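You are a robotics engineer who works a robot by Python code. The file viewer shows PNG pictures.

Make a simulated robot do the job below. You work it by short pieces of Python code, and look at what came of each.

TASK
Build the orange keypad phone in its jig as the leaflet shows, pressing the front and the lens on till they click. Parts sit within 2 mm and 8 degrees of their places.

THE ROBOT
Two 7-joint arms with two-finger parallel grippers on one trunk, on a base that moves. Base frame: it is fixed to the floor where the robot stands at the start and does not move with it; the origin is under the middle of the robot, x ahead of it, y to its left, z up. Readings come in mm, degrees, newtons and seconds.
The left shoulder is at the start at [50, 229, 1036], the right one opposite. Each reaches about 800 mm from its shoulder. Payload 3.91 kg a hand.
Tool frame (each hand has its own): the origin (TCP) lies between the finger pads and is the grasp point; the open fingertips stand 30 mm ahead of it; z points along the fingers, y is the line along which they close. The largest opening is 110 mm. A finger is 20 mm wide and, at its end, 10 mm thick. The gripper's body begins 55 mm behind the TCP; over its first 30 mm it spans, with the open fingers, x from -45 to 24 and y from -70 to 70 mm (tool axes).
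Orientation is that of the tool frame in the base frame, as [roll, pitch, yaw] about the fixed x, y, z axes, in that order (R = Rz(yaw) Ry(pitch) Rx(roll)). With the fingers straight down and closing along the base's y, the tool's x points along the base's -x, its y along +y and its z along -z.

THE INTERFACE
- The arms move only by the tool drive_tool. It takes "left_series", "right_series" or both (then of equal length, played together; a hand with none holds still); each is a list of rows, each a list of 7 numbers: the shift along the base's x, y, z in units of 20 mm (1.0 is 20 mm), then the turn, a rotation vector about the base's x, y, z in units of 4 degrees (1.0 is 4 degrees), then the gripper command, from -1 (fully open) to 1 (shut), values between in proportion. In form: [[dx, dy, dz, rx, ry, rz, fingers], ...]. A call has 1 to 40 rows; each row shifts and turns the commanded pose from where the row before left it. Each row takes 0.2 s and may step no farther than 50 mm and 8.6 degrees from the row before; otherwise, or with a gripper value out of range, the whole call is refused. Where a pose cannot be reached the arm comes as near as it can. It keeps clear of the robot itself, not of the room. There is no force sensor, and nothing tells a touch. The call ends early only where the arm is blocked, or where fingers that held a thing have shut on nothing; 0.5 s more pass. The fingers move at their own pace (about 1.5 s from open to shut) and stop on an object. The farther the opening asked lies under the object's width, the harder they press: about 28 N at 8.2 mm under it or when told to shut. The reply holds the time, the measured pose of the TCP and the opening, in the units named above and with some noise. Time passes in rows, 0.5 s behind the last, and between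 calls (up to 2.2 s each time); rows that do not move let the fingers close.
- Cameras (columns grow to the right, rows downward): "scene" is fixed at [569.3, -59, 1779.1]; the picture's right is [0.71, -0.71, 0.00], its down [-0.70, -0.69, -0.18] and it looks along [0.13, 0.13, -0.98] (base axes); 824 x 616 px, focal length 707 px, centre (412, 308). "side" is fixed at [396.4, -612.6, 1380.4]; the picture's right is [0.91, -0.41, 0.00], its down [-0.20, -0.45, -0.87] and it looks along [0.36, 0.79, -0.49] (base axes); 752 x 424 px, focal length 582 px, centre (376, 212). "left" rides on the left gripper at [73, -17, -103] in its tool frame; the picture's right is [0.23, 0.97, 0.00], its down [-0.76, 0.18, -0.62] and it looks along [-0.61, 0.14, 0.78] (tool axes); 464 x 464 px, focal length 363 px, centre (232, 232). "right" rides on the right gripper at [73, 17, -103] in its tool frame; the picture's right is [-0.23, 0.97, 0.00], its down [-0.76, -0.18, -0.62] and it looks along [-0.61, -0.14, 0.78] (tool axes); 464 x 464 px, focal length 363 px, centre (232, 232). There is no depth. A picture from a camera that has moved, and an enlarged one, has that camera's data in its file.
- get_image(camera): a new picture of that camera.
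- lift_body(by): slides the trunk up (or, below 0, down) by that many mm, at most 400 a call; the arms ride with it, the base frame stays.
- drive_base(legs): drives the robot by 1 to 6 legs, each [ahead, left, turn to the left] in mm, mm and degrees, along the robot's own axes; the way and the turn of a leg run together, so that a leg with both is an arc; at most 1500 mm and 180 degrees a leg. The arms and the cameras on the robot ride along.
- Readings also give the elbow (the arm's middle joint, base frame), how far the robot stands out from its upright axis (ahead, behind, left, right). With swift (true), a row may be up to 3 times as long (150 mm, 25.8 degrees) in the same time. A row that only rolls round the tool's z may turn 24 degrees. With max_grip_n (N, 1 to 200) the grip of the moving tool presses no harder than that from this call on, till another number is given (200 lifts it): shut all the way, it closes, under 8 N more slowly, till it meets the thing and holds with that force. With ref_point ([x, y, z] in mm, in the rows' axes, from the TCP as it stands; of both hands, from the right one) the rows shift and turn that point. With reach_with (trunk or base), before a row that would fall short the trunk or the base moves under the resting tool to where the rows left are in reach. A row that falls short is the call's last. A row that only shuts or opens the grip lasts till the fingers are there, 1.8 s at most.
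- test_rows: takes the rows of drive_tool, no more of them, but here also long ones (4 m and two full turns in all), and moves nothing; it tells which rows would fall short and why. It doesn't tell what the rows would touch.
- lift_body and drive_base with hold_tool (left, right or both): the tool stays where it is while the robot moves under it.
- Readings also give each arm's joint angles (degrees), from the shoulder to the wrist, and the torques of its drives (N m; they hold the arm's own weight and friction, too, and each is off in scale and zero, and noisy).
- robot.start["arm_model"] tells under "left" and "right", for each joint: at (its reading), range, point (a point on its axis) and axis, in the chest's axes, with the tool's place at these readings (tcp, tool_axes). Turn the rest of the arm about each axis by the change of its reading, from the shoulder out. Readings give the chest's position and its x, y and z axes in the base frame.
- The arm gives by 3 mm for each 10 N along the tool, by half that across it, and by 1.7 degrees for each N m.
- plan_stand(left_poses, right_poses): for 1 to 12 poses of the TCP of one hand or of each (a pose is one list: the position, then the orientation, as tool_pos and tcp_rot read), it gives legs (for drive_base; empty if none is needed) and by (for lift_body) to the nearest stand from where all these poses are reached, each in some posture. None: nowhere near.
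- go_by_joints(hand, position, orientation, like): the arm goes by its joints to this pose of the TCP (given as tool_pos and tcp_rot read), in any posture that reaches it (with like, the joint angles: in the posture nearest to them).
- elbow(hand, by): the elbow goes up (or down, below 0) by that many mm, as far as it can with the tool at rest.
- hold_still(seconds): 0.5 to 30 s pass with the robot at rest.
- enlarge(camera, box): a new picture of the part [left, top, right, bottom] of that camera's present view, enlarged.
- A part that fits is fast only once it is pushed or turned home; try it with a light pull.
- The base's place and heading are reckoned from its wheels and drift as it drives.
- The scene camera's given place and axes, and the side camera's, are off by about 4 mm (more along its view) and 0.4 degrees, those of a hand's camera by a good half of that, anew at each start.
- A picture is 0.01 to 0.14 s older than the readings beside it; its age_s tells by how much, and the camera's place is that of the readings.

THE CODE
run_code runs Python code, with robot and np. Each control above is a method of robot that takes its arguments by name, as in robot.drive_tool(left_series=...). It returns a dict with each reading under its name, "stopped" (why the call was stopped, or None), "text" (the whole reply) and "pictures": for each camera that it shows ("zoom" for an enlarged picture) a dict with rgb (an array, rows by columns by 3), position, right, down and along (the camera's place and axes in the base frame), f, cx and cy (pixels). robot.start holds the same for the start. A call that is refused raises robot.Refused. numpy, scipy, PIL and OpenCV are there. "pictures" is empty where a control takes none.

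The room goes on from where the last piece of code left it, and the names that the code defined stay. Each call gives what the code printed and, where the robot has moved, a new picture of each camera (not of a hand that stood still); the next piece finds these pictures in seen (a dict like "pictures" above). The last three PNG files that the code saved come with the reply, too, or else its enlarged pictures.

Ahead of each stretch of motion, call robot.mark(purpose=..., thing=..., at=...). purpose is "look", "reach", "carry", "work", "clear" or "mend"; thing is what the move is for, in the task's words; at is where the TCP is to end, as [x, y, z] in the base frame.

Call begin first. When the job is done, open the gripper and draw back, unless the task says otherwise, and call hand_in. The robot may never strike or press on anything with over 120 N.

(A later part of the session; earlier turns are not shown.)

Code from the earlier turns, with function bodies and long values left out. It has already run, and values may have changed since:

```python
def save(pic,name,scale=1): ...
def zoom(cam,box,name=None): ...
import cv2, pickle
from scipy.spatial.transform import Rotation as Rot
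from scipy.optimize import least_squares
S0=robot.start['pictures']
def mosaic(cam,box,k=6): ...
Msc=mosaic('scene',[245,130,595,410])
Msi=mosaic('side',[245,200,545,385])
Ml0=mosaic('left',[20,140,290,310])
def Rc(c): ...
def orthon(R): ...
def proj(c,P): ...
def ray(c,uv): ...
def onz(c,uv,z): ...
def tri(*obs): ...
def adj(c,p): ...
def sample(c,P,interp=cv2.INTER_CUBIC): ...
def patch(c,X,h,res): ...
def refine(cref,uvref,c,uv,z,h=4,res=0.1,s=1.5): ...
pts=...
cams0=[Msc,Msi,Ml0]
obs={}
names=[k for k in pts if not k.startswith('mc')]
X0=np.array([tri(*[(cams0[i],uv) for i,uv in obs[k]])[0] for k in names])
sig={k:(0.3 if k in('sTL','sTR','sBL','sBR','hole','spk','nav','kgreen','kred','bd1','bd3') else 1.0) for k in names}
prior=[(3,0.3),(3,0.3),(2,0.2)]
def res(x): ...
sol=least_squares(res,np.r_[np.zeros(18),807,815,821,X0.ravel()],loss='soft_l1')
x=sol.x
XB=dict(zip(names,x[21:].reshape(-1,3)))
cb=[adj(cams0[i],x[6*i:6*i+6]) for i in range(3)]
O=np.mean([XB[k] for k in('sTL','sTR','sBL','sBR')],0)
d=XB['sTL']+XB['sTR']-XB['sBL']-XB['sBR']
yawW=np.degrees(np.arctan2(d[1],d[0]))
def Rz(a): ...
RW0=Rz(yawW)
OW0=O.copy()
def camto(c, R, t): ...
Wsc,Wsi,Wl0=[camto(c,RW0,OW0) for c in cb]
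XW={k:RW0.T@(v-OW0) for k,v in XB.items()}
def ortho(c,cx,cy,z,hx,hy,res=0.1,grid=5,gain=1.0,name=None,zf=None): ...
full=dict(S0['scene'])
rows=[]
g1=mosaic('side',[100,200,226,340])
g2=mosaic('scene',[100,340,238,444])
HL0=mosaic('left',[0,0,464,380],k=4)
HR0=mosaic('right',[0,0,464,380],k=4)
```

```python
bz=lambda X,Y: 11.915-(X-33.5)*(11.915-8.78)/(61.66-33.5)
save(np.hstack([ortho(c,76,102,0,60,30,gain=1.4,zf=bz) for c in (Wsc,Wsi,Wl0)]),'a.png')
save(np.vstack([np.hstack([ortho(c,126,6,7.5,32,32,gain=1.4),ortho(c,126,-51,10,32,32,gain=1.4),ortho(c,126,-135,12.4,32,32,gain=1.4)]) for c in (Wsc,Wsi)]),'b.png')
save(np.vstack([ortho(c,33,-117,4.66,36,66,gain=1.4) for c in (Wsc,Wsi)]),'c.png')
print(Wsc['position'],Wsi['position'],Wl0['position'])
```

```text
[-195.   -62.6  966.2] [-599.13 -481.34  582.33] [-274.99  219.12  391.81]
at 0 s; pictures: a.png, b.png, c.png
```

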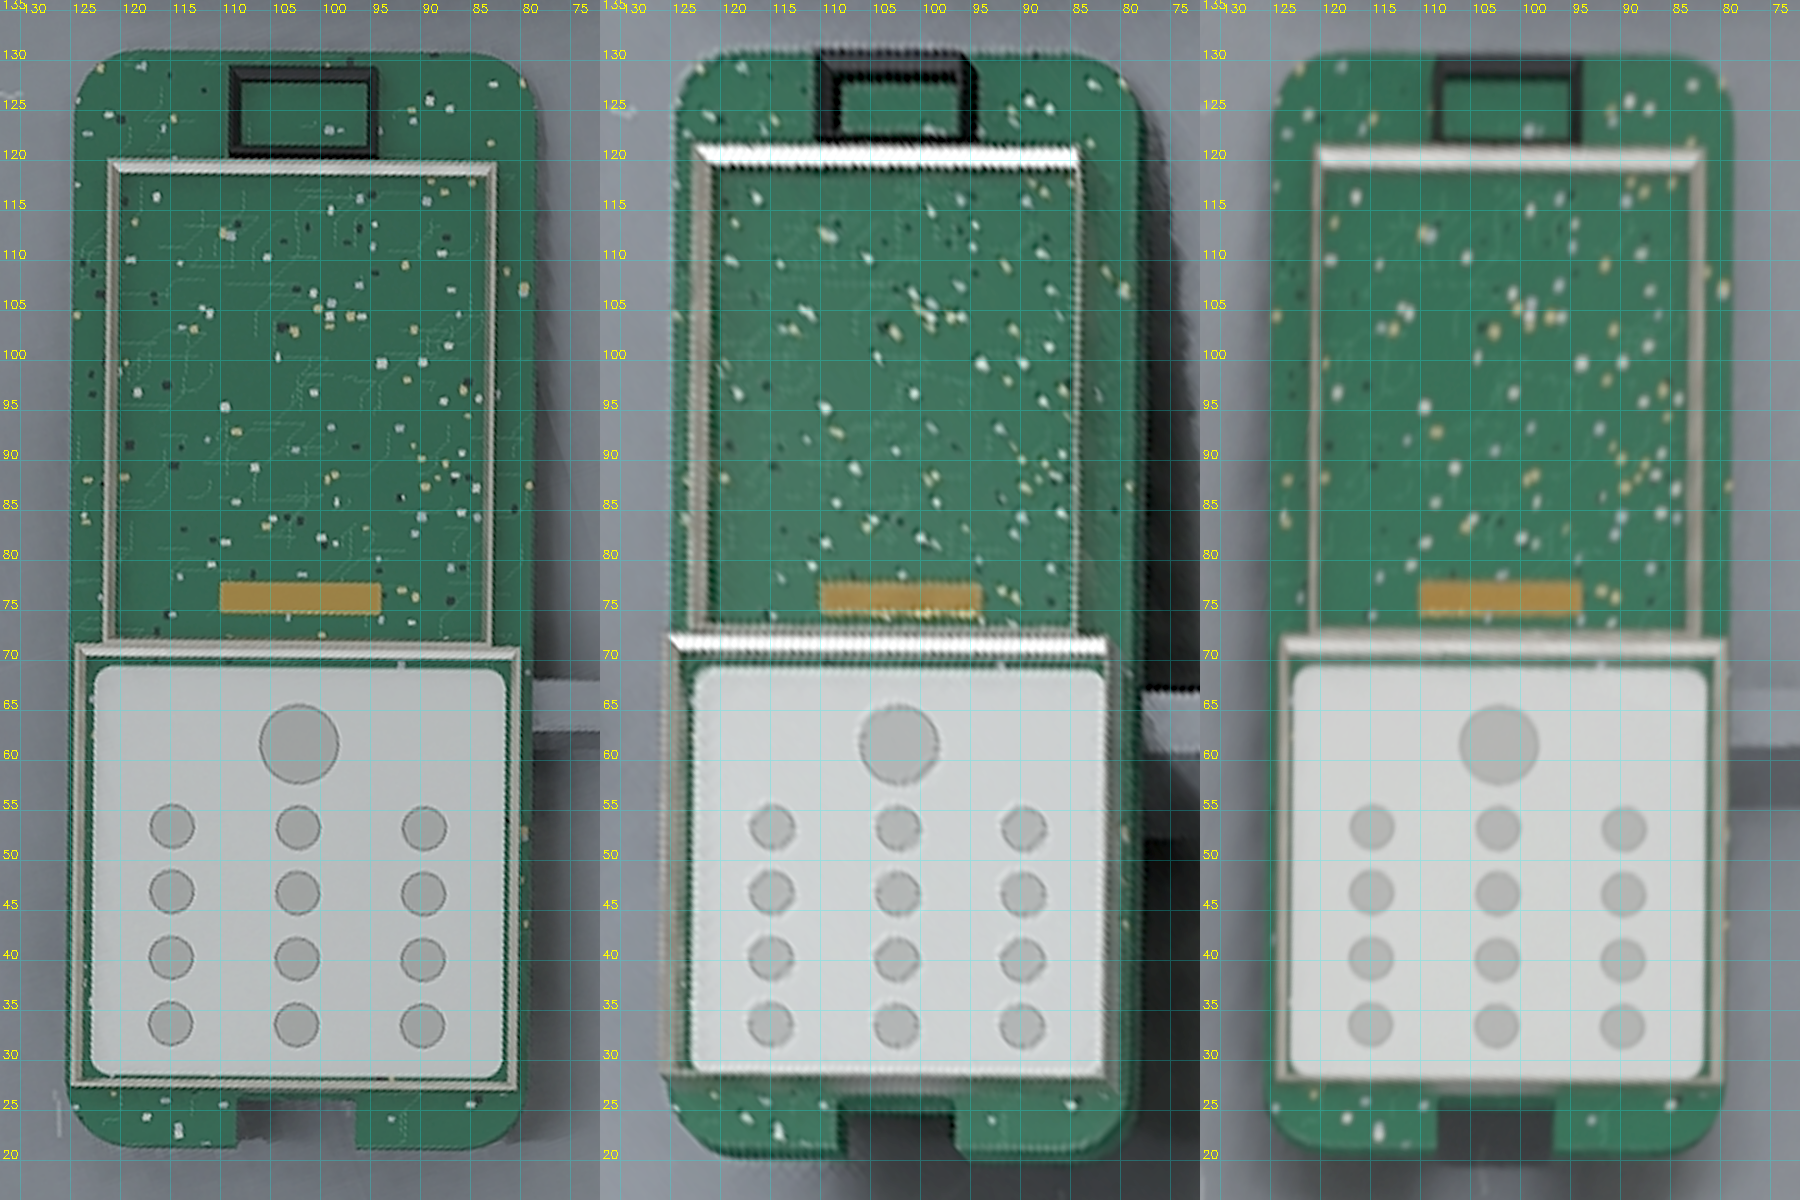

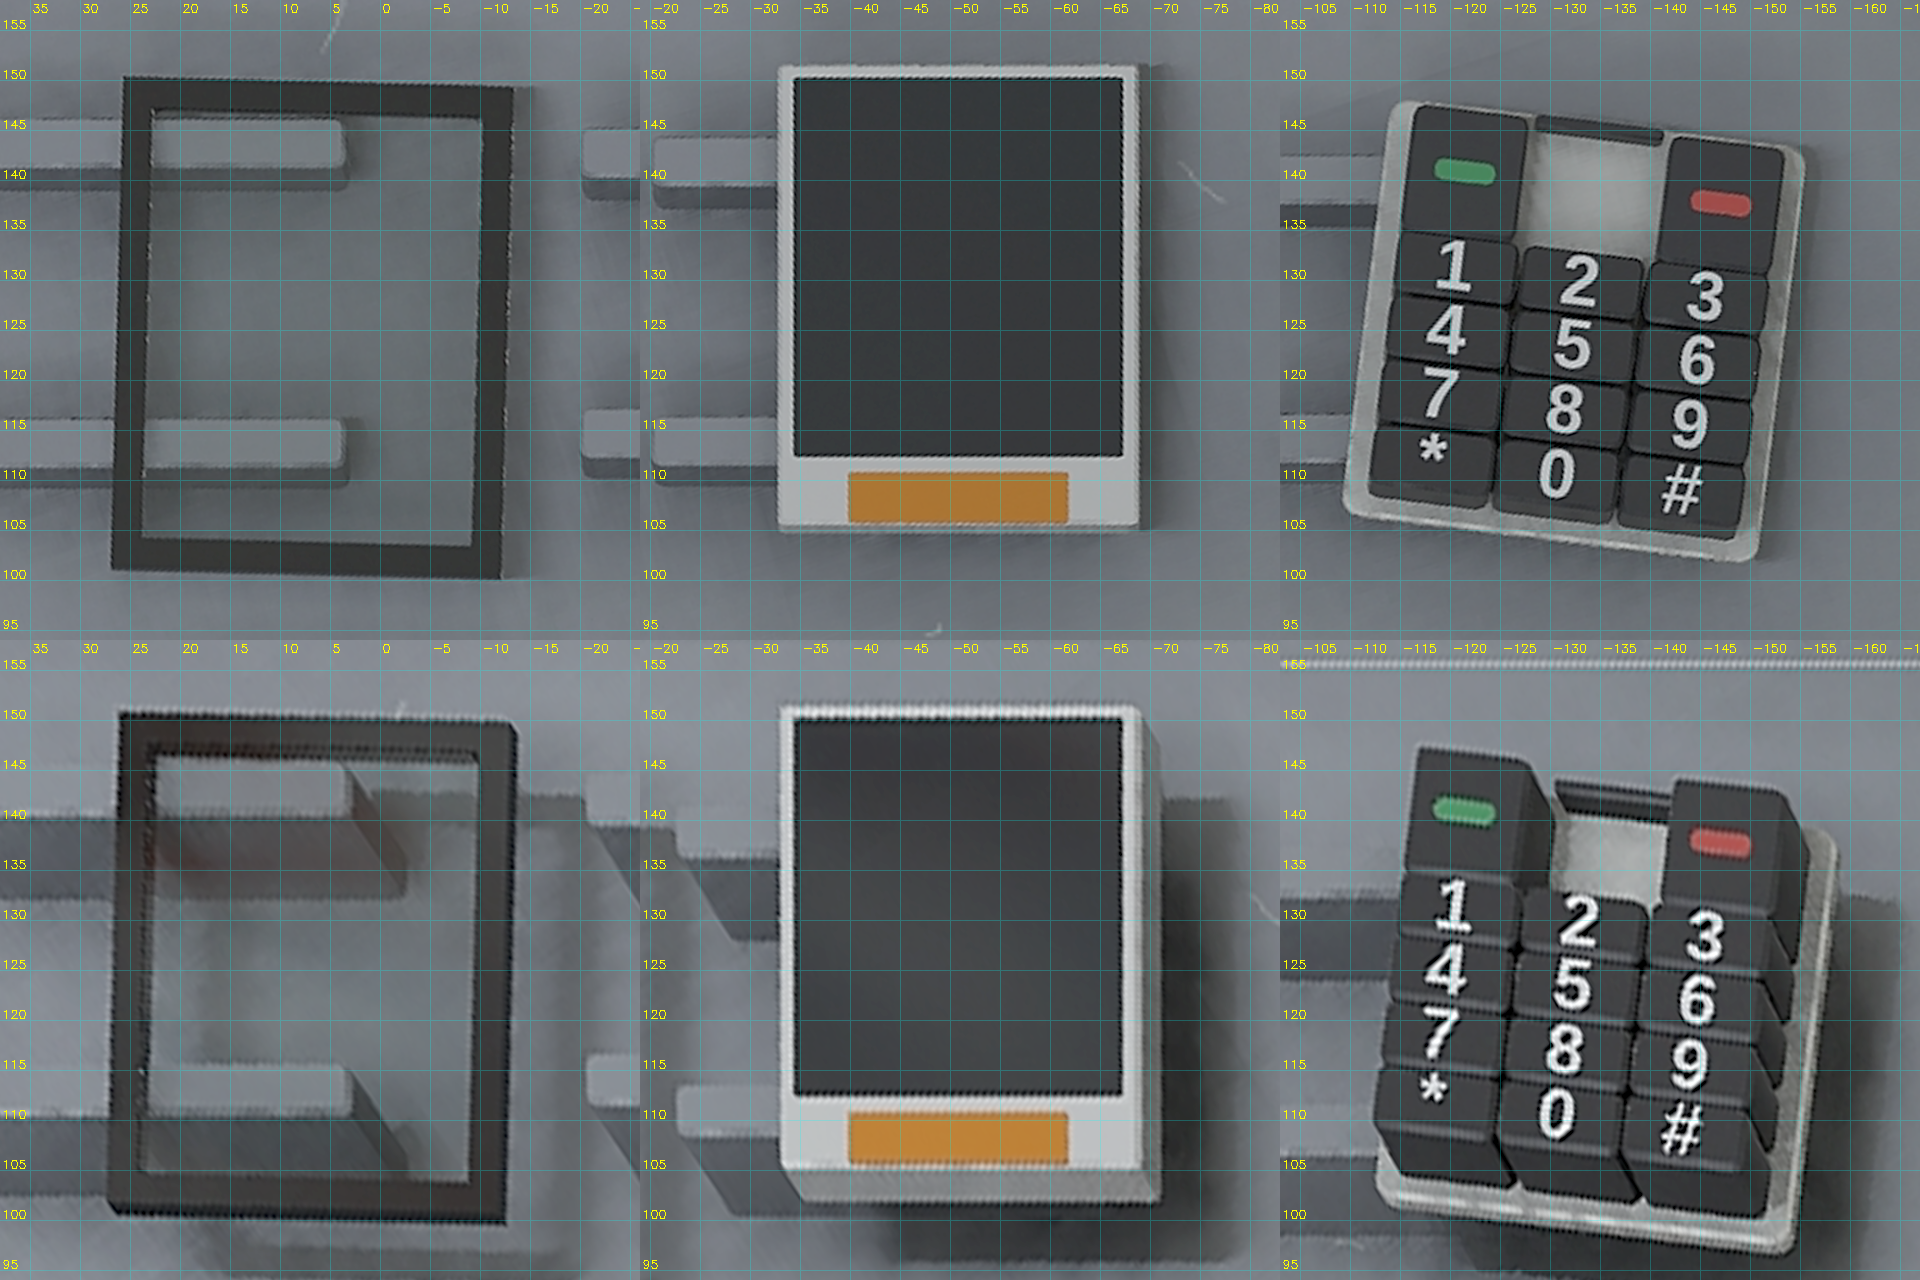

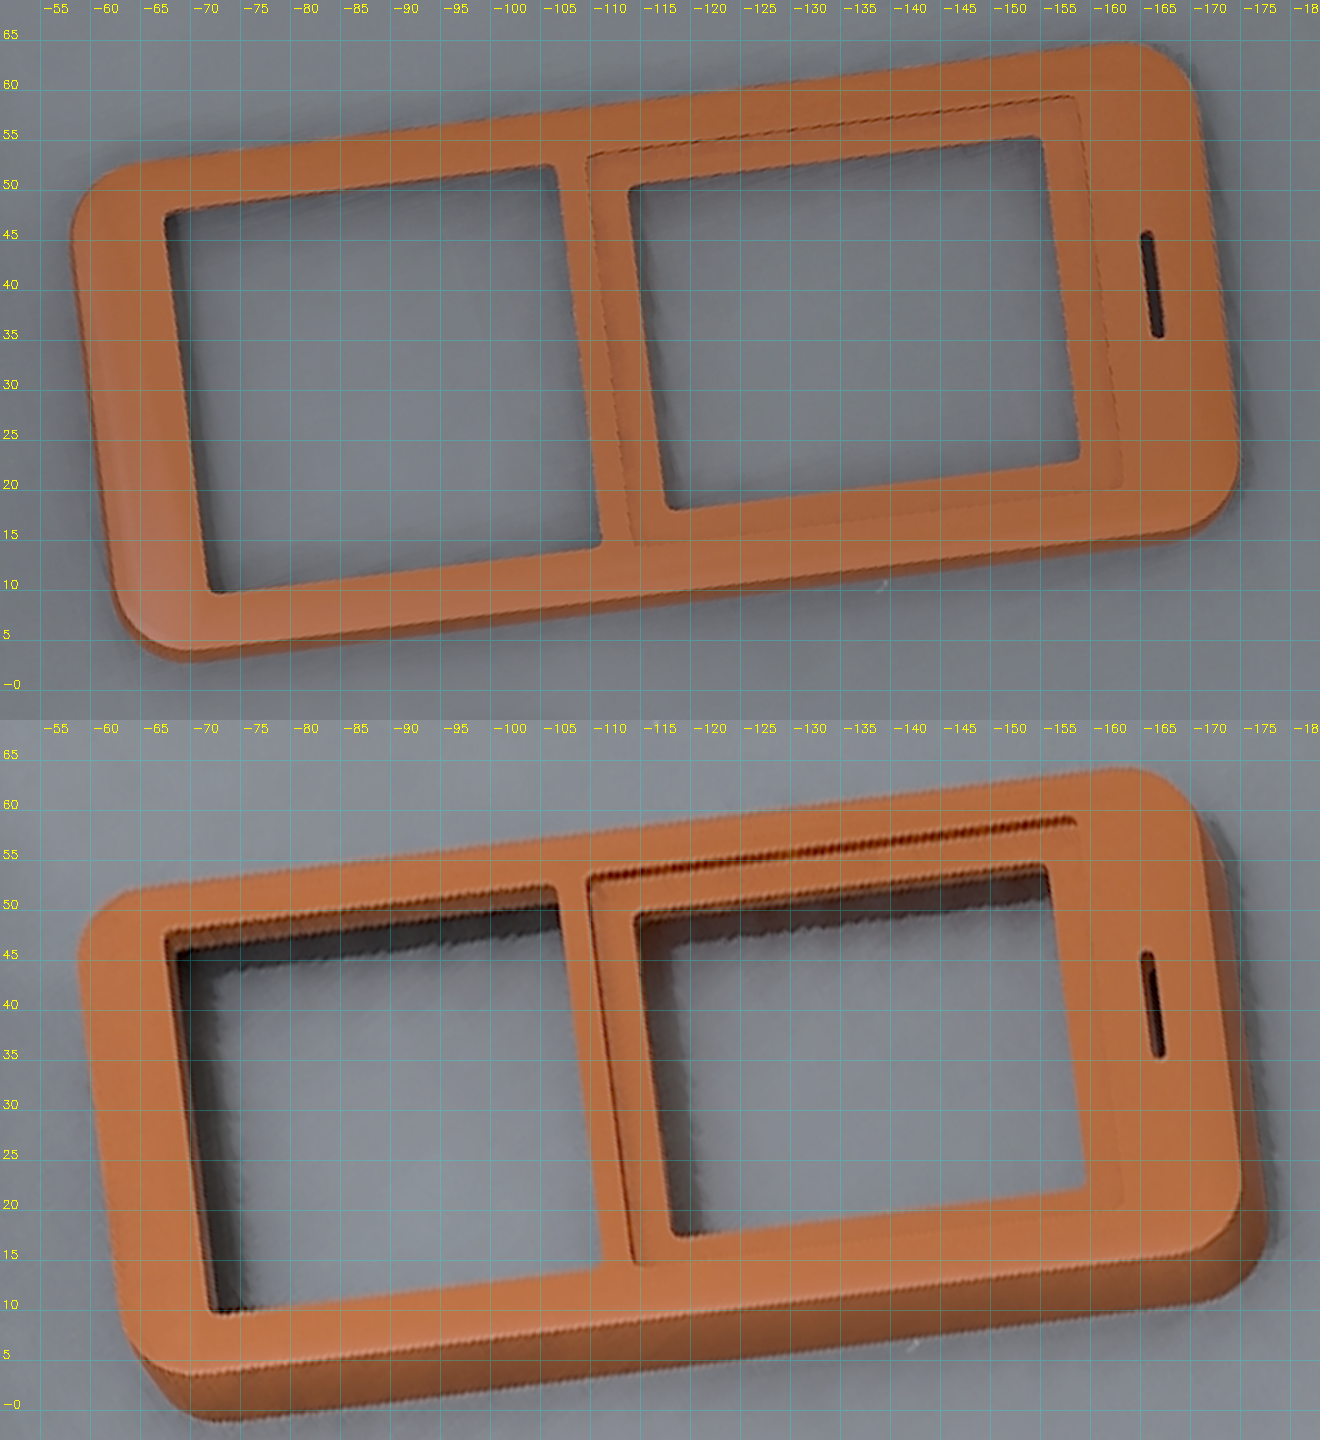

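```python
def Rtool(r,h): return Rot.from_euler('xyz',r[h+'_tcp_rot'],degrees=True).as_matrix()
r0=robot.start
TL0=camto(HL0,Rtool(r0,'left'),np.array(r0['left_tool_pos'])); TR0=camto(HR0,Rtool(r0,'right'),np.array(r0['right_tool_pos']))
for T in(TL0,TR0): print(T['position'],Rc(T).round(4).tolist())
def plane_view(c,O,U,V,ur,vr,res=0.05,grid=2,gain=1.8):
    u=np.arange(ur[0],ur[1],res)+res/2; v=np.arange(vr[0],vr[1],res)+res/2
    uu,vv=np.meshgrid(u,v)
    im=sample(c,np.array(O,float)+uu[...,None]*np.array(U,float)+vv[...,None]*np.array(V,float)); im=(255*(im/255.)**(1/gain)).astype(np.uint8).copy()
    ov=im.copy()
    gu=np.arange(np.ceil(ur[0]/grid)*grid,ur[1],grid); gv=np.arange(np.ceil(vr[0]/grid)*grid,vr[1],grid)
    for g in gu: cv2.line(ov,(int((g-ur[0])/res),0),(int((g-ur[0])/res),9999),(0,255,255),1)
    for g in gv: cv2.line(ov,(0,int((g-vr[0])/res)),(9999,int((g-vr[0])/res)),(0,255,255),1)
    im=cv2.addWeighted(im,0.8,ov,0.2,0)
    for g in gu: cv2.putText(im,'%g'%g,(int((g-ur[0])/res)+2,12),0,0.4,(255,255,0),1)
    for g in gv: cv2.putText(im,'%g'%g,(2,int((g-vr[0])/res)-2),0,0.4,(255,255,0),1)
    return im
a=np.hstack([plane_view(TR0,[9,0,0],[0,1,0],[0,0,1],(48,78),(-4,36)),plane_view(TR0,[9,0,0],[0,1,0],[0,0,1],(-78,-48),(-4,36))])
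b=np.hstack([plane_view(TR0,[0,55,0],[1,0,0],[0,0,1],(-15,15),(-4,36)),plane_view(TR0,[0,-55,0],[1,0,0],[0,0,1],(-15,15),(-4,36))])
save(np.vstack([a,b]),'a.png')
gs=dict(g1); gs.update({k:cb[1][k] for k in('position','right','down','along')})
gs=camto(gs,Rtool(r0,'right'),np.array(r0['right_tool_pos']))
save(plane_view(gs,[0,-62,0],[1,0,0],[0,0,1],(-20,20),(-4,40)),'b.png')
# noise of readings
rs=[robot.get_image(camera='right') for i in range(6)]
print(rs[0].keys())
for r in rs: print(r['pictures']['right']['position'],r['pictures']['right']['along'].tolist(),r.get('right_tool_pos'))
```

```text
[  75.4  -18.5 -102.7] [[0.2291, 0.9734, -0.001], [-0.7605, 0.1783, -0.6243], [-0.6075, 0.1438, 0.7812]]
[  70.98   17.2  -102.58] [[-0.2261, 0.9741, 0.0009], [-0.7606, -0.1759, -0.6249], [-0.6087, -0.142, 0.7807]]
dict_keys(['stopped', 'text', 'taken', 'pictures'])
[ 320.5 -121.9 1193.3] [0.6073, -0.142, -0.7818] None
[ 320.5 -121.9 1193.3] [0.6073, -0.142, -0.7818] None
[ 320.5 -121.9 1193.3] [0.6073, -0.142, -0.7818] None
[ 320.5 -121.9 1193.3] [0.6073, -0.142, -0.7818] None
[ 320.5 -121.9 1193.3] [0.6073, -0.142, -0.7818] None
[ 320.5 -121.9 1193.3] [0.6073, -0.142, -0.7818] None
at 0 s; pictures: a.png, b.png
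```

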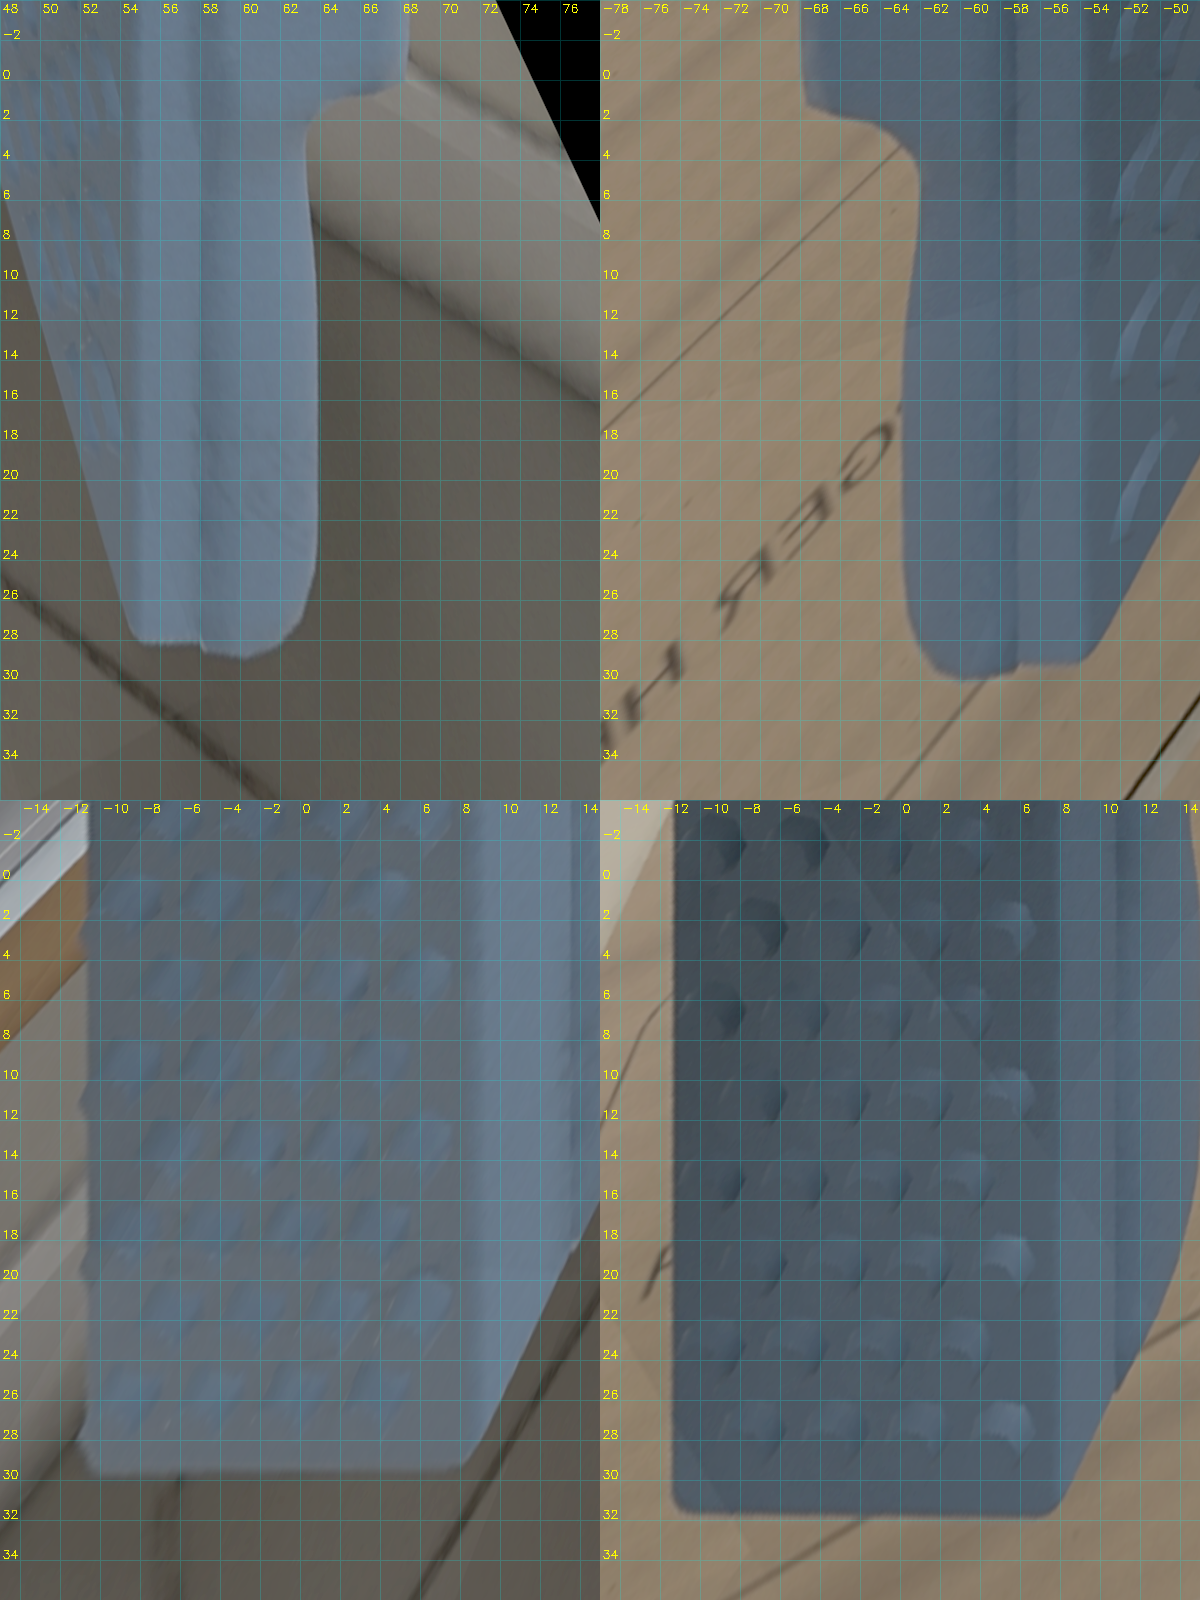

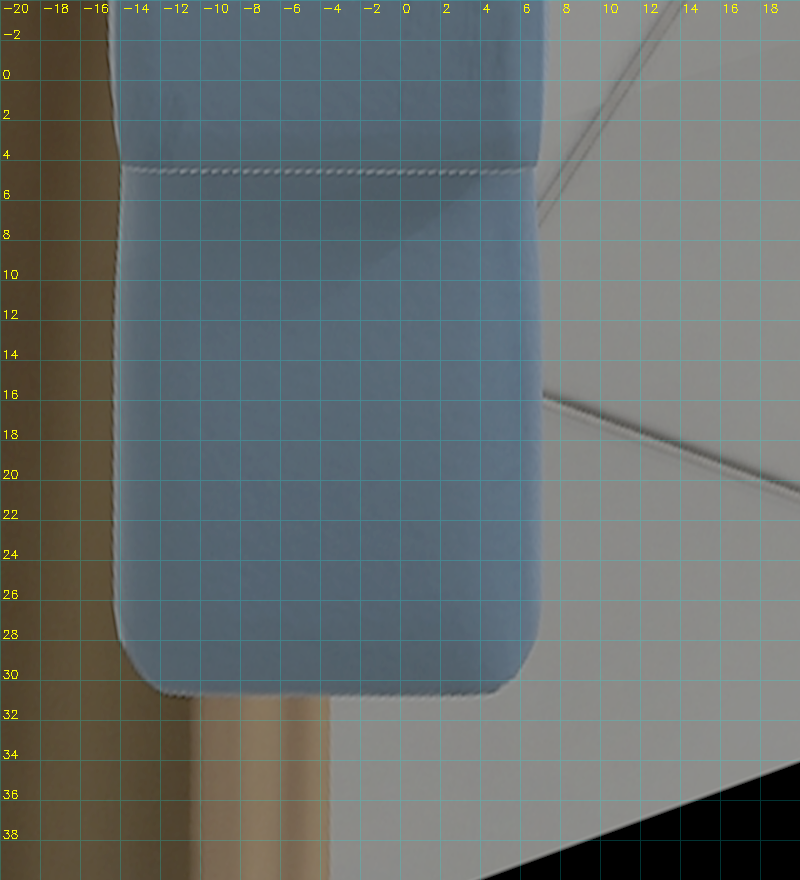

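```python
RD=np.diag([-1.,1,-1])
def Rw(psi,pitch=0): return Rz(psi)@Rot.from_euler('y',pitch,degrees=True).as_matrix()@RD
def poseB(p,psi):
    return list(OW0+RW0@np.array(p,float))+list(Rot.from_matrix(RW0@Rw(psi)).as_euler('xyz',degrees=True))
P=[poseB(*a) for a in [((-16,88,38),0),((47,0,48),0),((-16,130,38),-90),((29,-13,48),-90),((-45,-111,32),-90),((80,102,36),0),((128,-51,38),0),((125,-133,38),-7),((-57,-152,32),0),((34,-117,31),-83),((128,7,36),0),((128,7,100),0)]]
print(robot.plan_stand(right_poses=[[float(v) for v in p] for p in P])['text'])
p=zoom('scene',[100,470,330,616]); save((255*(p['rgb']/255.)**0.5).astype(np.uint8),'a.png')
Wfull=camto(full,RW0,OW0); fs=dict(S0['side']); fs.update({k:cb[1][k] for k in('position','right','down','along')}); Wfs=camto(fs,RW0,OW0)
print('leaflet',tri((Wfull,(682,13)),(Wfs,(605,107))),tri((Wfull,(588,212)),(Wfs,(543,280))))
Wl=camto(S0['left'],RW0,OW0); Wr=camto(S0['right'],RW0,OW0)
print('legs',onz(Wl,(131,72),-803),onz(Wr,(277,98),-803),onz(Wl,(380,10),-803),onz(Wfull,(468,398),-803))
print('base?',onz(Wfull,(205,560),-600),onz(full,(205,560),200),onz(full,(205,560),900))
```

```text
legs: [[300.0, 150.0, 0.0], [0.0, 0.0, 15.0]]
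by: 0.0
leaflet (array([ 339.75, -198.9 ,  263.56]), np.float64(0.09218224315624815)) (array([ 191.47, -199.56,    2.27]), np.float64(0.1958896773182165))
legs [ -38.79 -159.75 -803.  ] [ -50.52 -148.33 -803.  ] [ -30.38  592.13 -803.  ] [ -45.92 -160.59 -803.  ]
base? [-561.7   275.94 -600.  ] [ 90.26  79.91 200.  ] [304.59  18.12 900.  ]
at 0 s; pictures: scene, side, a.png
```

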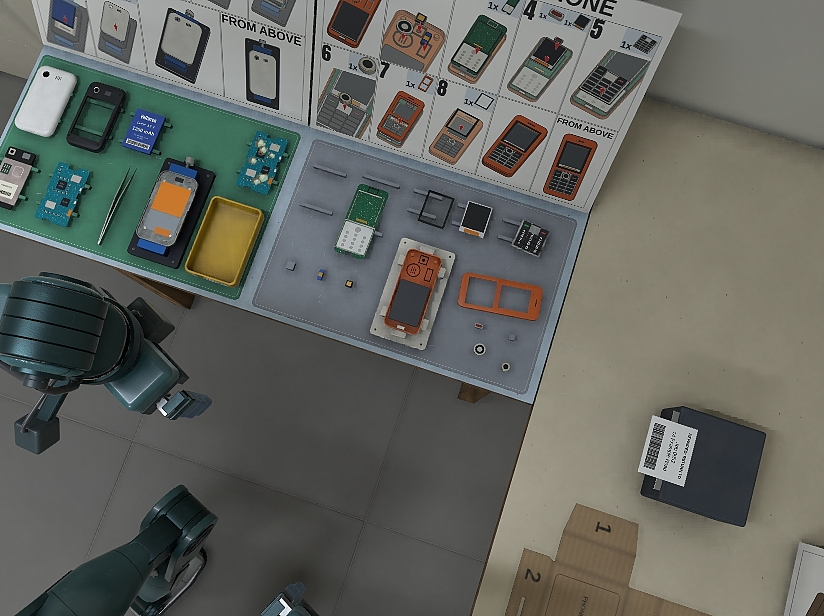

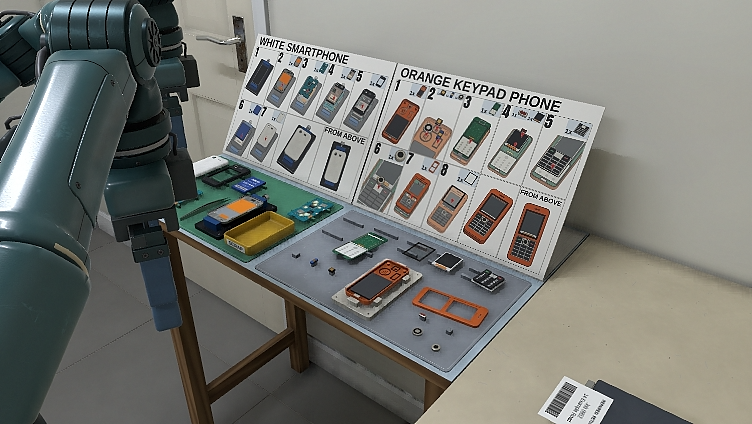

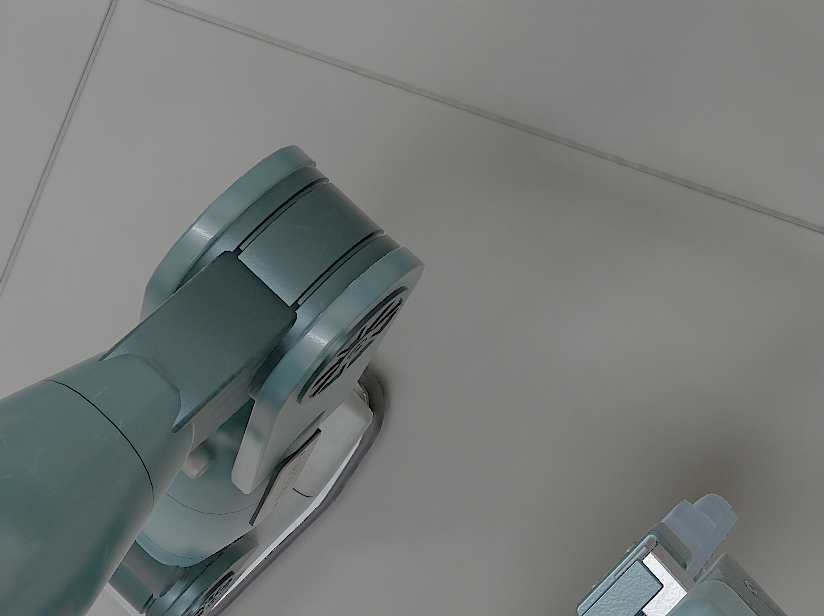

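```python
AM=robot.start['arm_model']['right']
def fk(q):
    R=np.eye(3); t=np.zeros(3); Ps=[]
    for i in range(7):
        p=np.array(AM['point'][i]); a=np.array(AM['axis'][i]); Ps.append(R@p+t)
        Ri=Rot.from_rotvec(a*np.radians(q[i]-AM['at'][i])).as_matrix()
        t=t+R@(p-Ri@p); R=R@Ri
    return R@np.array(AM['tcp'])+t, R@np.array(AM['tool_axes']).T, np.array(Ps)
def swiv(Ps):
    s,e,w=Ps[1],Ps[3],Ps[5]; n=(w-s)/np.linalg.norm(w-s); o=np.cross(n,[0,0,1]); o/=np.linalg.norm(o); u=np.cross(o,n)
    return np.degrees(np.arctan2((e-s)@u,(e-s)@o))
def ik(p,R,sw,q0=None):
    def f(q):
        t,Rq,Ps=fk(q); return np.r_[t-p,Rot.from_matrix(Rq@R.T).as_rotvec()*200,swiv(Ps)-sw]
    s=least_squares(f,q0 if q0 is not None else [70,30,-80,80,-70,90,-110]); return s.x,s.cost
def segd(a,b,c,d):
    t=np.linspace(0,1,40)[:,None]; A=a+(b-a)*t; B=c+(d-c)*np.linspace(0,1,120)[:,None]
    return np.linalg.norm(A[:,None]-B[None],axis=-1).min()
T=[((-16,88,38),0),((47,0,48),0),((-16,130,38),-90),((29,-13,48),-90),((80,102,36),0),((0,0,50),0),((125,-133,38),-7),((-57,-152,32),0),((34,-117,31),-83),((128,7,36),0)]
for lift in(0,150):
  for sw in(-30,0,30):
    C=np.array([-420,175,234+lift]); print('lift',lift,'swivel',sw)
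    for p,psi in T:
        q,c=ik(np.array(p)-C,Rw(psi),sw); Ps=fk(q)[2]+C; tip=np.array(p)-[0,0,30]
        print('  ',p,psi,q.round(0),round(c,1),'clear',round(min(segd(Ps[1],Ps[3],tip,Wsi['position']),segd(Ps[3],Ps[5],tip,Wsi['position']))))
```

```text
lift 0 swivel -30
   (-16, 88, 38) 0 [  63.   26.  -59.  110. -109.  114. -106.] 0.0 clear 40
   (47, 0, 48) 0 [  63.   34.  -53.  101. -109.  113. -125.] 0.0 clear 48
   (-16, 130, 38) -90 [  65.   19.  -62.  106. -109.  113.  -13.] 0.0 clear 38
   (29, -13, 48) -90 [  61.   38.  -51.  106. -108.  114.  -34.] 0.0 clear 50
   (80, 102, 36) 0 [  69.   18.  -61.   85. -113.  109. -122.] 0.0 clear 44
   (0, 0, 50) 0 [  60.   38.  -51.  112. -107.  115. -118.] 0.0 clear 55
   (125, -133, 38) -7 [  65.   41.  -49.   77. -114.  108. -147.] 0.0 clear 12
   (-57, -152, 32) 0 [  28.   59.  -18.  123. -107.  115. -139.] 0.0 clear 16
   (34, -117, 31) -83 [  51.   49.  -40.  104. -111.  112.  -58.] 0.0 clear 19
   (128, 7, 36) 0 [  69.   26.  -57.   77. -115.  108. -138.] 0.0 clear 19
lift 0 swivel 0
   (-16, 88, 38) 0 [  89.   32.  -90.  110.  -91.   90. -102.] 0.0 clear 7
   (47, 0, 48) 0 [  90.   42.  -90.  101.  -90.   90. -121.] 0.0 clear 2
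   (-16, 130, 38) -90 [ 89.  24. -90. 106. -91.  90.  -8.] 0.0 clear 5
   (29, -13, 48) -90 [ 91.  46. -90. 105. -90.  90. -30.] 0.0 clear 3
   (80, 102, 36) 0 [  89.   23.  -90.   85.  -91.   89. -117.] 0.0 clear 6
   (0, 0, 50) 0 [  91.   46.  -90.  112.  -89.   91. -114.] 0.0 clear 3
   (125, -133, 38) -7 [  89.   47.  -90.   77.  -90.   89. -143.] 0.0 clear 7
   (-57, -152, 32) 0 [  85.   77.  -87.  123.  -92.   89. -135.] 0.0 clear 23
   (34, -117, 31) -83 [ 88.  60. -89. 104. -91.  89. -53.] 0.0 clear 9
   (128, 7, 36) 0 [  89.   31.  -90.   77.  -91.   89. -134.] 0.0 clear 10
lift 0 swivel 30
   (-16, 88, 38) 0 [ 116.   25. -121.  110.  -73.   65. -105.] 0.0 clear 58
   (47, 0, 48) 0 [ 118.   35. -127.  101.  -70.   67. -126.] 0.0 clear 68
   (-16, 130, 38) -90 [ 114.   18. -118.  106.  -72.   66.  -12.] 0.0 clear 49
   (29, -13, 48) -90 [ 120.   38. -129.  105.  -71.   67.  -34.] 0.0 clear 69
   (80, 102, 36) 0 [ 110.   17. -120.   85.  -68.   69. -121.] 0.0 clear 60
   (0, 0, 50) 0 [ 122.   38. -129.  112.  -72.   66. -119.] 0.0 clear 67
   (125, -133, 38) -7 [ 113.   41. -130.   77.  -66.   71. -147.] 0.0 clear 83
   (-57, -152, 32) 0 [ 147.   60. -161.  123.  -77.   63. -137.] 0.0 clear 73
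   (34, -117, 31) -83 [ 124.   50. -139.  104.  -72.   65.  -56.] 0.0 clear 77
   (128, 7, 36) 0 [ 109.   26. -124.   77.  -66.   71. -138.] 0.0 clear 74
lift 150 swivel -30
   (-16, 88, 38) 0 [  48.   27.  -67.  103. -126.   98. -114.] 0.0 clear 33
   (47, 0, 48) 0 [  47.   33.  -57.   94. -124.   98. -132.] 0.0 clear 6
   (-16, 130, 38) -90 [  51.   20.  -71.   99. -126.   97.  -20.] 0.0 clear 42
   (29, -13, 48) -90 [  44.   36.  -54.   99. -125.   98.  -42.] 0.0 clear 2
   (80, 102, 36) 0 [  56.   17.  -66.   77. -125.   93. -128.] 0.0 clear 30
   (0, 0, 50) 0 [  42.   38.  -55.  106. -125.  100. -126.] 0.0 clear 5
   (125, -133, 38) -7 [  51.   36.  -49.   69. -124.   92. -152.] 0.0 clear 42
   (-57, -152, 32) 0 [   9.   51.  -19.  114. -128.   99. -149.] 0.0 clear 13
   (34, -117, 31) -83 [  34.   44.  -40.   95. -126.   96.  -65.] 0.0 clear 6
   (128, 7, 36) 0 [  56.   23.  -60.   69. -124.   92. -143.] 0.0 clear 21
lift 150 swivel 0
   (-16, 88, 38) 0 [  74.   30.  -99.  103. -108.   77. -104.] 0.0 clear 99
   (47, 0, 48) 0 [  73.   39.  -93.   94. -104.   77. -123.] 0.0 clear 81
   (-16, 130, 38) -90 [  75.   22. -100.   99. -107.   77.  -10.] 0.0 clear 100
   (29, -13, 48) -90 [  72.   43.  -93.   99. -106.   77.  -32.] 0.0 clear 80
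   (80, 102, 36) 0 [  75.   20.  -96.   77. -102.   76. -120.] 0.0 clear 92
   (0, 0, 50) 0 [  72.   44.  -94.  106. -107.   78. -116.] 0.0 clear 83
   (125, -133, 38) -7 [  70.   43.  -86.   69. -100.   76. -146.] 0.0 clear 73
   (-57, -152, 32) 0 [  43.   70.  -67.  114. -113.   77. -136.] 0.0 clear 40
   (34, -117, 31) -83 [  64.   55.  -84.   95. -107.   76.  -55.] 0.0 clear 61
   (128, 7, 36) 0 [  74.   27.  -92.   69. -100.   76. -137.] 0.0 clear 87
lift 150 swivel 30
   (-16, 88, 38) 0 [  97.   20. -129.  103.  -91.   53.  -99.] 0.0 clear 149
   (47, 0, 48) 0 [  98.   31. -129.   94.  -85.   55. -121.] 0.0 clear 150
   (-16, 130, 38) -90 [  96.   13. -127.   99.  -89.   54.   -7.] 0.0 clear 142
   (29, -13, 48) -90 [  99.   35. -130.   99.  -88.   55.  -29.] 0.0 clear 152
   (80, 102, 36) 0 [  93.   13. -125.   77.  -78.   57. -120.] 0.0 clear 143
   (0, 0, 50) 0 [ 100.   35. -131.  106.  -91.   54. -112.] 0.0 clear 153
   (125, -133, 38) -7 [  91.   38. -125.   69.  -75.   59. -146.] 0.0 clear 149
   (-57, -152, 32) 0 [ 105.   63. -142.  114. -100.   52. -128.] 0.0 clear 145
   (34, -117, 31) -83 [  97.   48. -132.   95.  -88.   54.  -52.] 0.0 clear 150
   (128, 7, 36) 0 [  91.   22. -125.   69.  -75.   59. -137.] 0.0 clear 149
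at 0 s; pictures: none, as the robot has not moved
```

```python
tgt=OW0+RW0@np.array([-415,175,0]); th=np.radians(yawW)
al=(Rz(-yawW/2)@np.array([tgt[0],tgt[1],0]))/np.sinc(th/2/np.pi); print(tgt,al)
end=np.array([tgt[0],tgt[1],0])+RW0@np.array([393,-139,1091])
robot.mark(purpose='reach',thing='camera module of the orange keypad phone',at=[float(v) for v in end])
r=robot.drive_base(legs=[[float(al[0]),float(al[1]),float(yawW)]]); print(r['text'])
if not r['stopped']:
    r=robot.lift_body(by=170,hold_tool='right'); print(r['text'])
```

```text
[267.48  55.19 802.75] [275.48  -7.97   0.  ]
t: 2.2
left_tool_pos: [577.2, 411.8, 1091.1]
left_tcp_rot: [-179.9, 0.0, -152.8]
left_width: 109.8
left_joint angles: [119.5, 35.9, -86.8, 86.8, -66.0, 111.0, -123.8]
left_joint torques: [14.34, -1.37, 3.97, -1.84, 0.0, 0.11, -0.15]
left_elbow: [324.7, 529.9, 1165.3]
right_tool_pos: [669.3, 108.9, 1090.4]
right_tcp_rot: [180.0, 0.1, -153.1]
right_width: 110.0
right_joint angles: [118.4, 35.3, -80.5, 97.8, -61.8, 111.1, -110.2]
right_joint torques: [12.74, -0.34, 5.54, -2.1, 0.06, 0.11, -0.1]
right_elbow: [686.9, -166.5, 1164.1]
trunk travel left (down, up): [-256.0, 247.0]
robot x, y, heading: [256.2, 46.2, 27.1]
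stands out: [495.0, 295.0, 458.0, 457.0]
chest position: [259.0, 52.6, 1035.6]
chest axes: [[0.8899, 0.4562, -0.0001], [-0.4562, 0.8899, -0.0001], [0.0001, 0.0001, 1.0]]
t: 5.2
left_tool_pos: [577.4, 411.9, 1260.9]
left_tcp_rot: [-179.9, 0.0, -152.8]
left_width: 109.8
left_joint angles: [119.5, 35.9, -86.8, 86.9, -66.0, 110.9, -123.8]
left_joint torques: [14.26, -0.44, 3.76, -1.56, -0.04, -0.05, -0.04]
left_elbow: [325.4, 531.6, 1335.4]
right_tool_pos: [669.6, 109.1, 1090.0]
right_tcp_rot: [180.0, 0.1, -153.0]
right_width: 110.0
right_joint angles: [102.5, 41.7, -90.3, 114.9, -78.1, 93.3, -106.5]
right_joint torques: [12.59, 0.15, 5.63, -0.66, -0.04, 0.11, -0.06]
right_elbow: [708.0, -189.0, 1262.0]
trunk travel left (down, up): [-426.0, 77.0]
robot x, y, heading: [256.7, 46.4, 27.2]
stands out: [495.0, 295.0, 458.0, 478.0]
chest position: [257.8, 52.9, 1206.0]
chest axes: [[0.8897, 0.4565, 0.0001], [-0.4565, 0.8897, 0.0], [0.0, -0.0001, 1.0]]
at 5 s; pictures: scene, right, left, side
```

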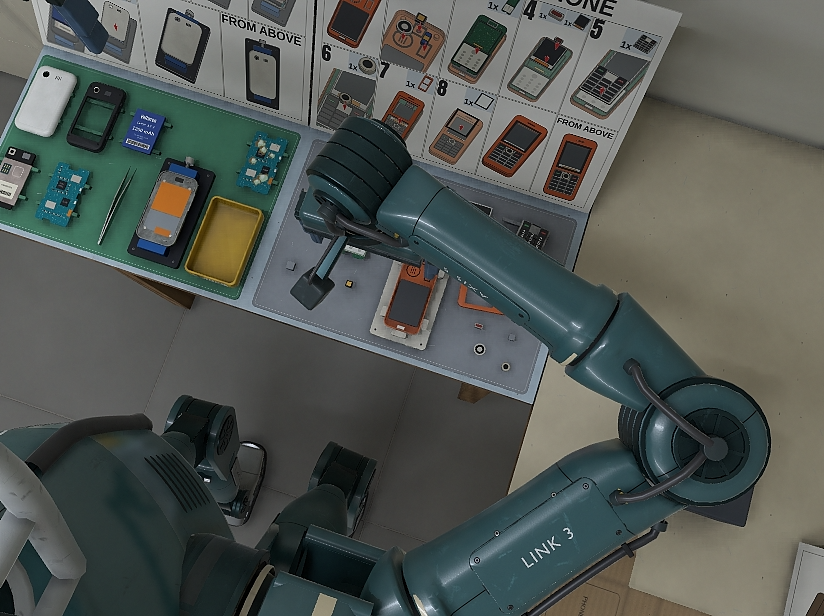

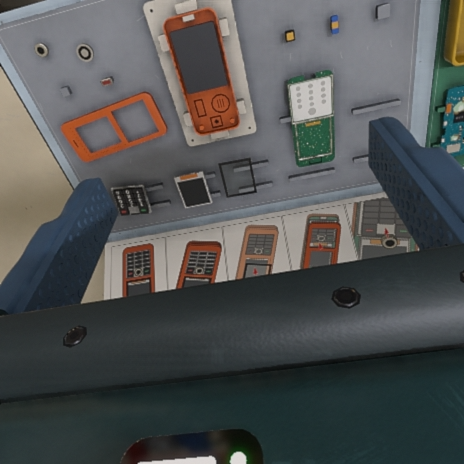

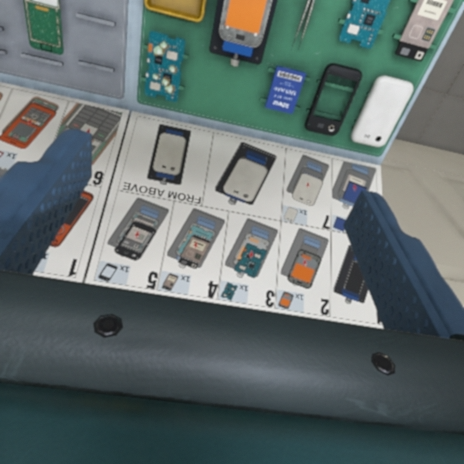

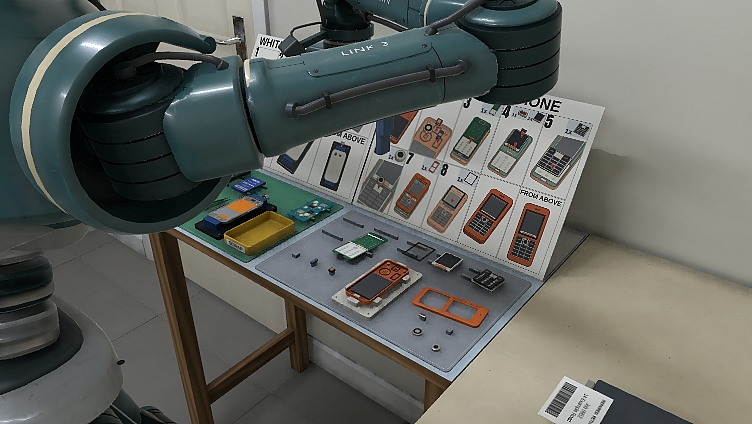

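```python
rlast=r
LM={}
def addlm(n,X,h,ref=None,U=(1,0,0),V=(0,1,0),w=1.0): LM[n]=dict(X=np.array(X,float),Xt=np.array(X,float),h=h,ref=ref or Wsc,U=np.array(U,float),V=np.array(V,float),w=w)
for k in('sTL','sTR','sBL','sBR','hole','slots','spk','nav','kgreen','kred','cam','dgold'):
    addlm(k,onz(Wsc,obs[k][0][1],XW[k][2]),{'dgold':2.5}.get(k,pts[k][3]))
del LM['dgold']
for i,(uv,h) in enumerate([((661,852),5),((450,997),4),((454,1035),4),((691,1134),4),((1119,1294),5),((1577,830),4),((1874,781),4),((284,686),4),((476,748),4),((1204,1079),3),((371,718),3),((398,520),3),((655,324),3),((954,412),3),((1199,359),2.5),((1498,521),3),((1333,662),2.5),((218,1023),3),((340,1143),3),((1762,1255),5),((320,362),3)]):
    addlm('m%d'%i,onz(Wsc,uv,0),h,w=0.5)
for k in('mcBR','mcBL','mcTR','mcTL'): addlm(k,onz(Wsc,pts[k][0],0),3,w=0.5)
tb=np.arctan((11.915-8.78)/(61.66-33.5))
for k in('bdot','bd1','bd3'): addlm(k,onz(Wsc,obs[k][0][1],XW[k][2]),pts[k][3],U=(np.cos(tb),0,-np.sin(tb)))
addlm('dg1',[111,-40,10.05],3); addlm('dg2',[111,-61.7,10.05],3)
def lpatch(c,X,U,V,h,res):
    n=int(round(h/res)); g=np.arange(-n,n+1)*res; a,b=np.meshgrid(g,g)
    return cv2.GaussianBlur(sample(c,X+a[...,None]*U+b[...,None]*V,cv2.INTER_LINEAR).astype(np.float32),(0,0),1.5)
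def match(c,L,s,res=0.1):
    uv=proj(c,L['X']); H,W=c['rgb'].shape[:2]
    if not(10<uv[0]<W-10 and 10<uv[1]<H-10) or (L['X']-c['position'])@c['along']<0: return None,0
    A=lpatch(L['ref'],L['Xt'],L['U'],L['V'],L['h'],res); B=lpatch(c,L['X'],L['U'],L['V'],L['h']+s,res)
    m=cv2.matchTemplate(B,A,cv2.TM_CCOEFF_NORMED); j,i=np.unravel_index(m.argmax(),m.shape); n=(m.shape[0]-1)/2
    if not(0<i<m.shape[1]-1 and 0<j<m.shape[0]-1): return None,0
    di=0.5*(m[j,i-1]-m[j,i+1])/(m[j,i-1]-2*m[j,i]+m[j,i+1]-1e-9); dj=0.5*(m[j-1,i]-m[j+1,i])/(m[j-1,i]-2*m[j,i]+m[j+1,i]-1e-9)
    return proj(c,L['X']+(i+di-n)*res*L['U']+(j+dj-n)*res*L['V']),float(m.max())
def locate(c,searches=(4,1.0),thr=0.75,pri=(5,1.0),verbose=False):
    c0=c; p=np.zeros(6)
    for s in searches:
        ob={}
        for k,L in LM.items():
            uv,sc=match(c,L,s)
            if sc>thr: ob[k]=(uv,sc)
        Xs=np.array([LM[k]['X'] for k in ob]); U=np.array([ob[k][0] for k in ob]); w=np.array([LM[k]['w'] for k in ob])
        mm=np.linalg.norm(Xs-c0['position'],axis=1)/c0['f']
        f=lambda p: np.r_[((proj(adj(c0,p),Xs)-U)*(mm*w/0.06)[:,None]).ravel(),p[:3]/pri[0],p[3:]/pri[1]]
        p=least_squares(f,p,loss='soft_l1').x; so=least_squares(f,p,loss='cauchy',f_scale=1.5); p=so.x; c=adj(c0,p)
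    e=np.linalg.norm(proj(c,Xs)-U,axis=1)*mm
    c['ob']={k:ob[k][0] for k,ee in zip(ob,e) if ee<0.45}; c['corr']=p; c['cov']=np.linalg.inv(so.jac.T@so.jac)
    print('locate: n',len(ob),'inl',len(c['ob']),'med err %.3f'%np.median(e),'corr',p)
    if verbose: print({k:(round(ob[k][1],2),round(float(ee),2)) for k,ee in zip(ob,e)})
    return c
H1=mosaic('right',[0,0,464,310],k=5)
c=camto(H1,RW0,OW0)
k4={'spk':(84.5,52.5),'nav':(40.5,49.5),'cam':(290,36.5),'hole':(217,122),'bdot':(312,111)}
p=least_squares(lambda p: np.r_[np.concatenate([proj(adj(c,p),XW[k])-np.array(v)*5 for k,v in k4.items()])/4,p[:3]/10,p[3:]/1],np.zeros(6)).x; print(p)
V1=locate(adj(c,p),verbose=True)
print(V1['position'],c['position'],np.degrees(Rot.from_matrix(Rc(V1).T@orthon(Rc(c))).as_rotvec()))
save(H1,'a.png')
```

```text
[ 5.42 -7.21  3.12 -0.29 -0.41 -0.2 ]
locate: n 30 inl 30 med err 0.027 corr [ 2.57  0.14  0.83  0.03  0.4  -0.17]
{'sTL': (1.0, 0.02), 'sTR': (1.0, 0.0), 'sBR': (1.0, 0.01), 'hole': (0.99, 0.01), 'slots': (0.99, 0.01), 'spk': (0.98, 0.02), 'nav': (0.98, 0.01), 'kgreen': (0.98, 0.01), 'kred': (0.99, 0.01), 'cam': (0.99, 0.02), 'm0': (0.93, 0.04), 'm4': (0.98, 0.35), 'm5': (0.81, 0.02), 'm7': (0.96, 0.06), 'm8': (0.97, 0.04), 'm9': (0.98, 0.04), 'm10': (0.98, 0.03), 'm11': (0.95, 0.07), 'm12': (0.97, 0.03), 'm13': (0.96, 0.06), 'm14': (0.85, 0.13), 'm15': (0.97, 0.06), 'm16': (0.95, 0.04), 'm19': (0.99, 0.07), 'm20': (0.99, 0.03), 'bdot': (0.99, 0.02), 'bd1': (0.99, 0.01), 'bd3': (0.99, 0.02), 'dg1': (1.0, 0.03), 'dg2': (0.99, 0.06)}
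[-96.22  51.01 394.91] [-104.22   58.08  390.95] [-0.26 -0.01 -0.38]
at 5 s; pictures: none, as the robot has not moved
```

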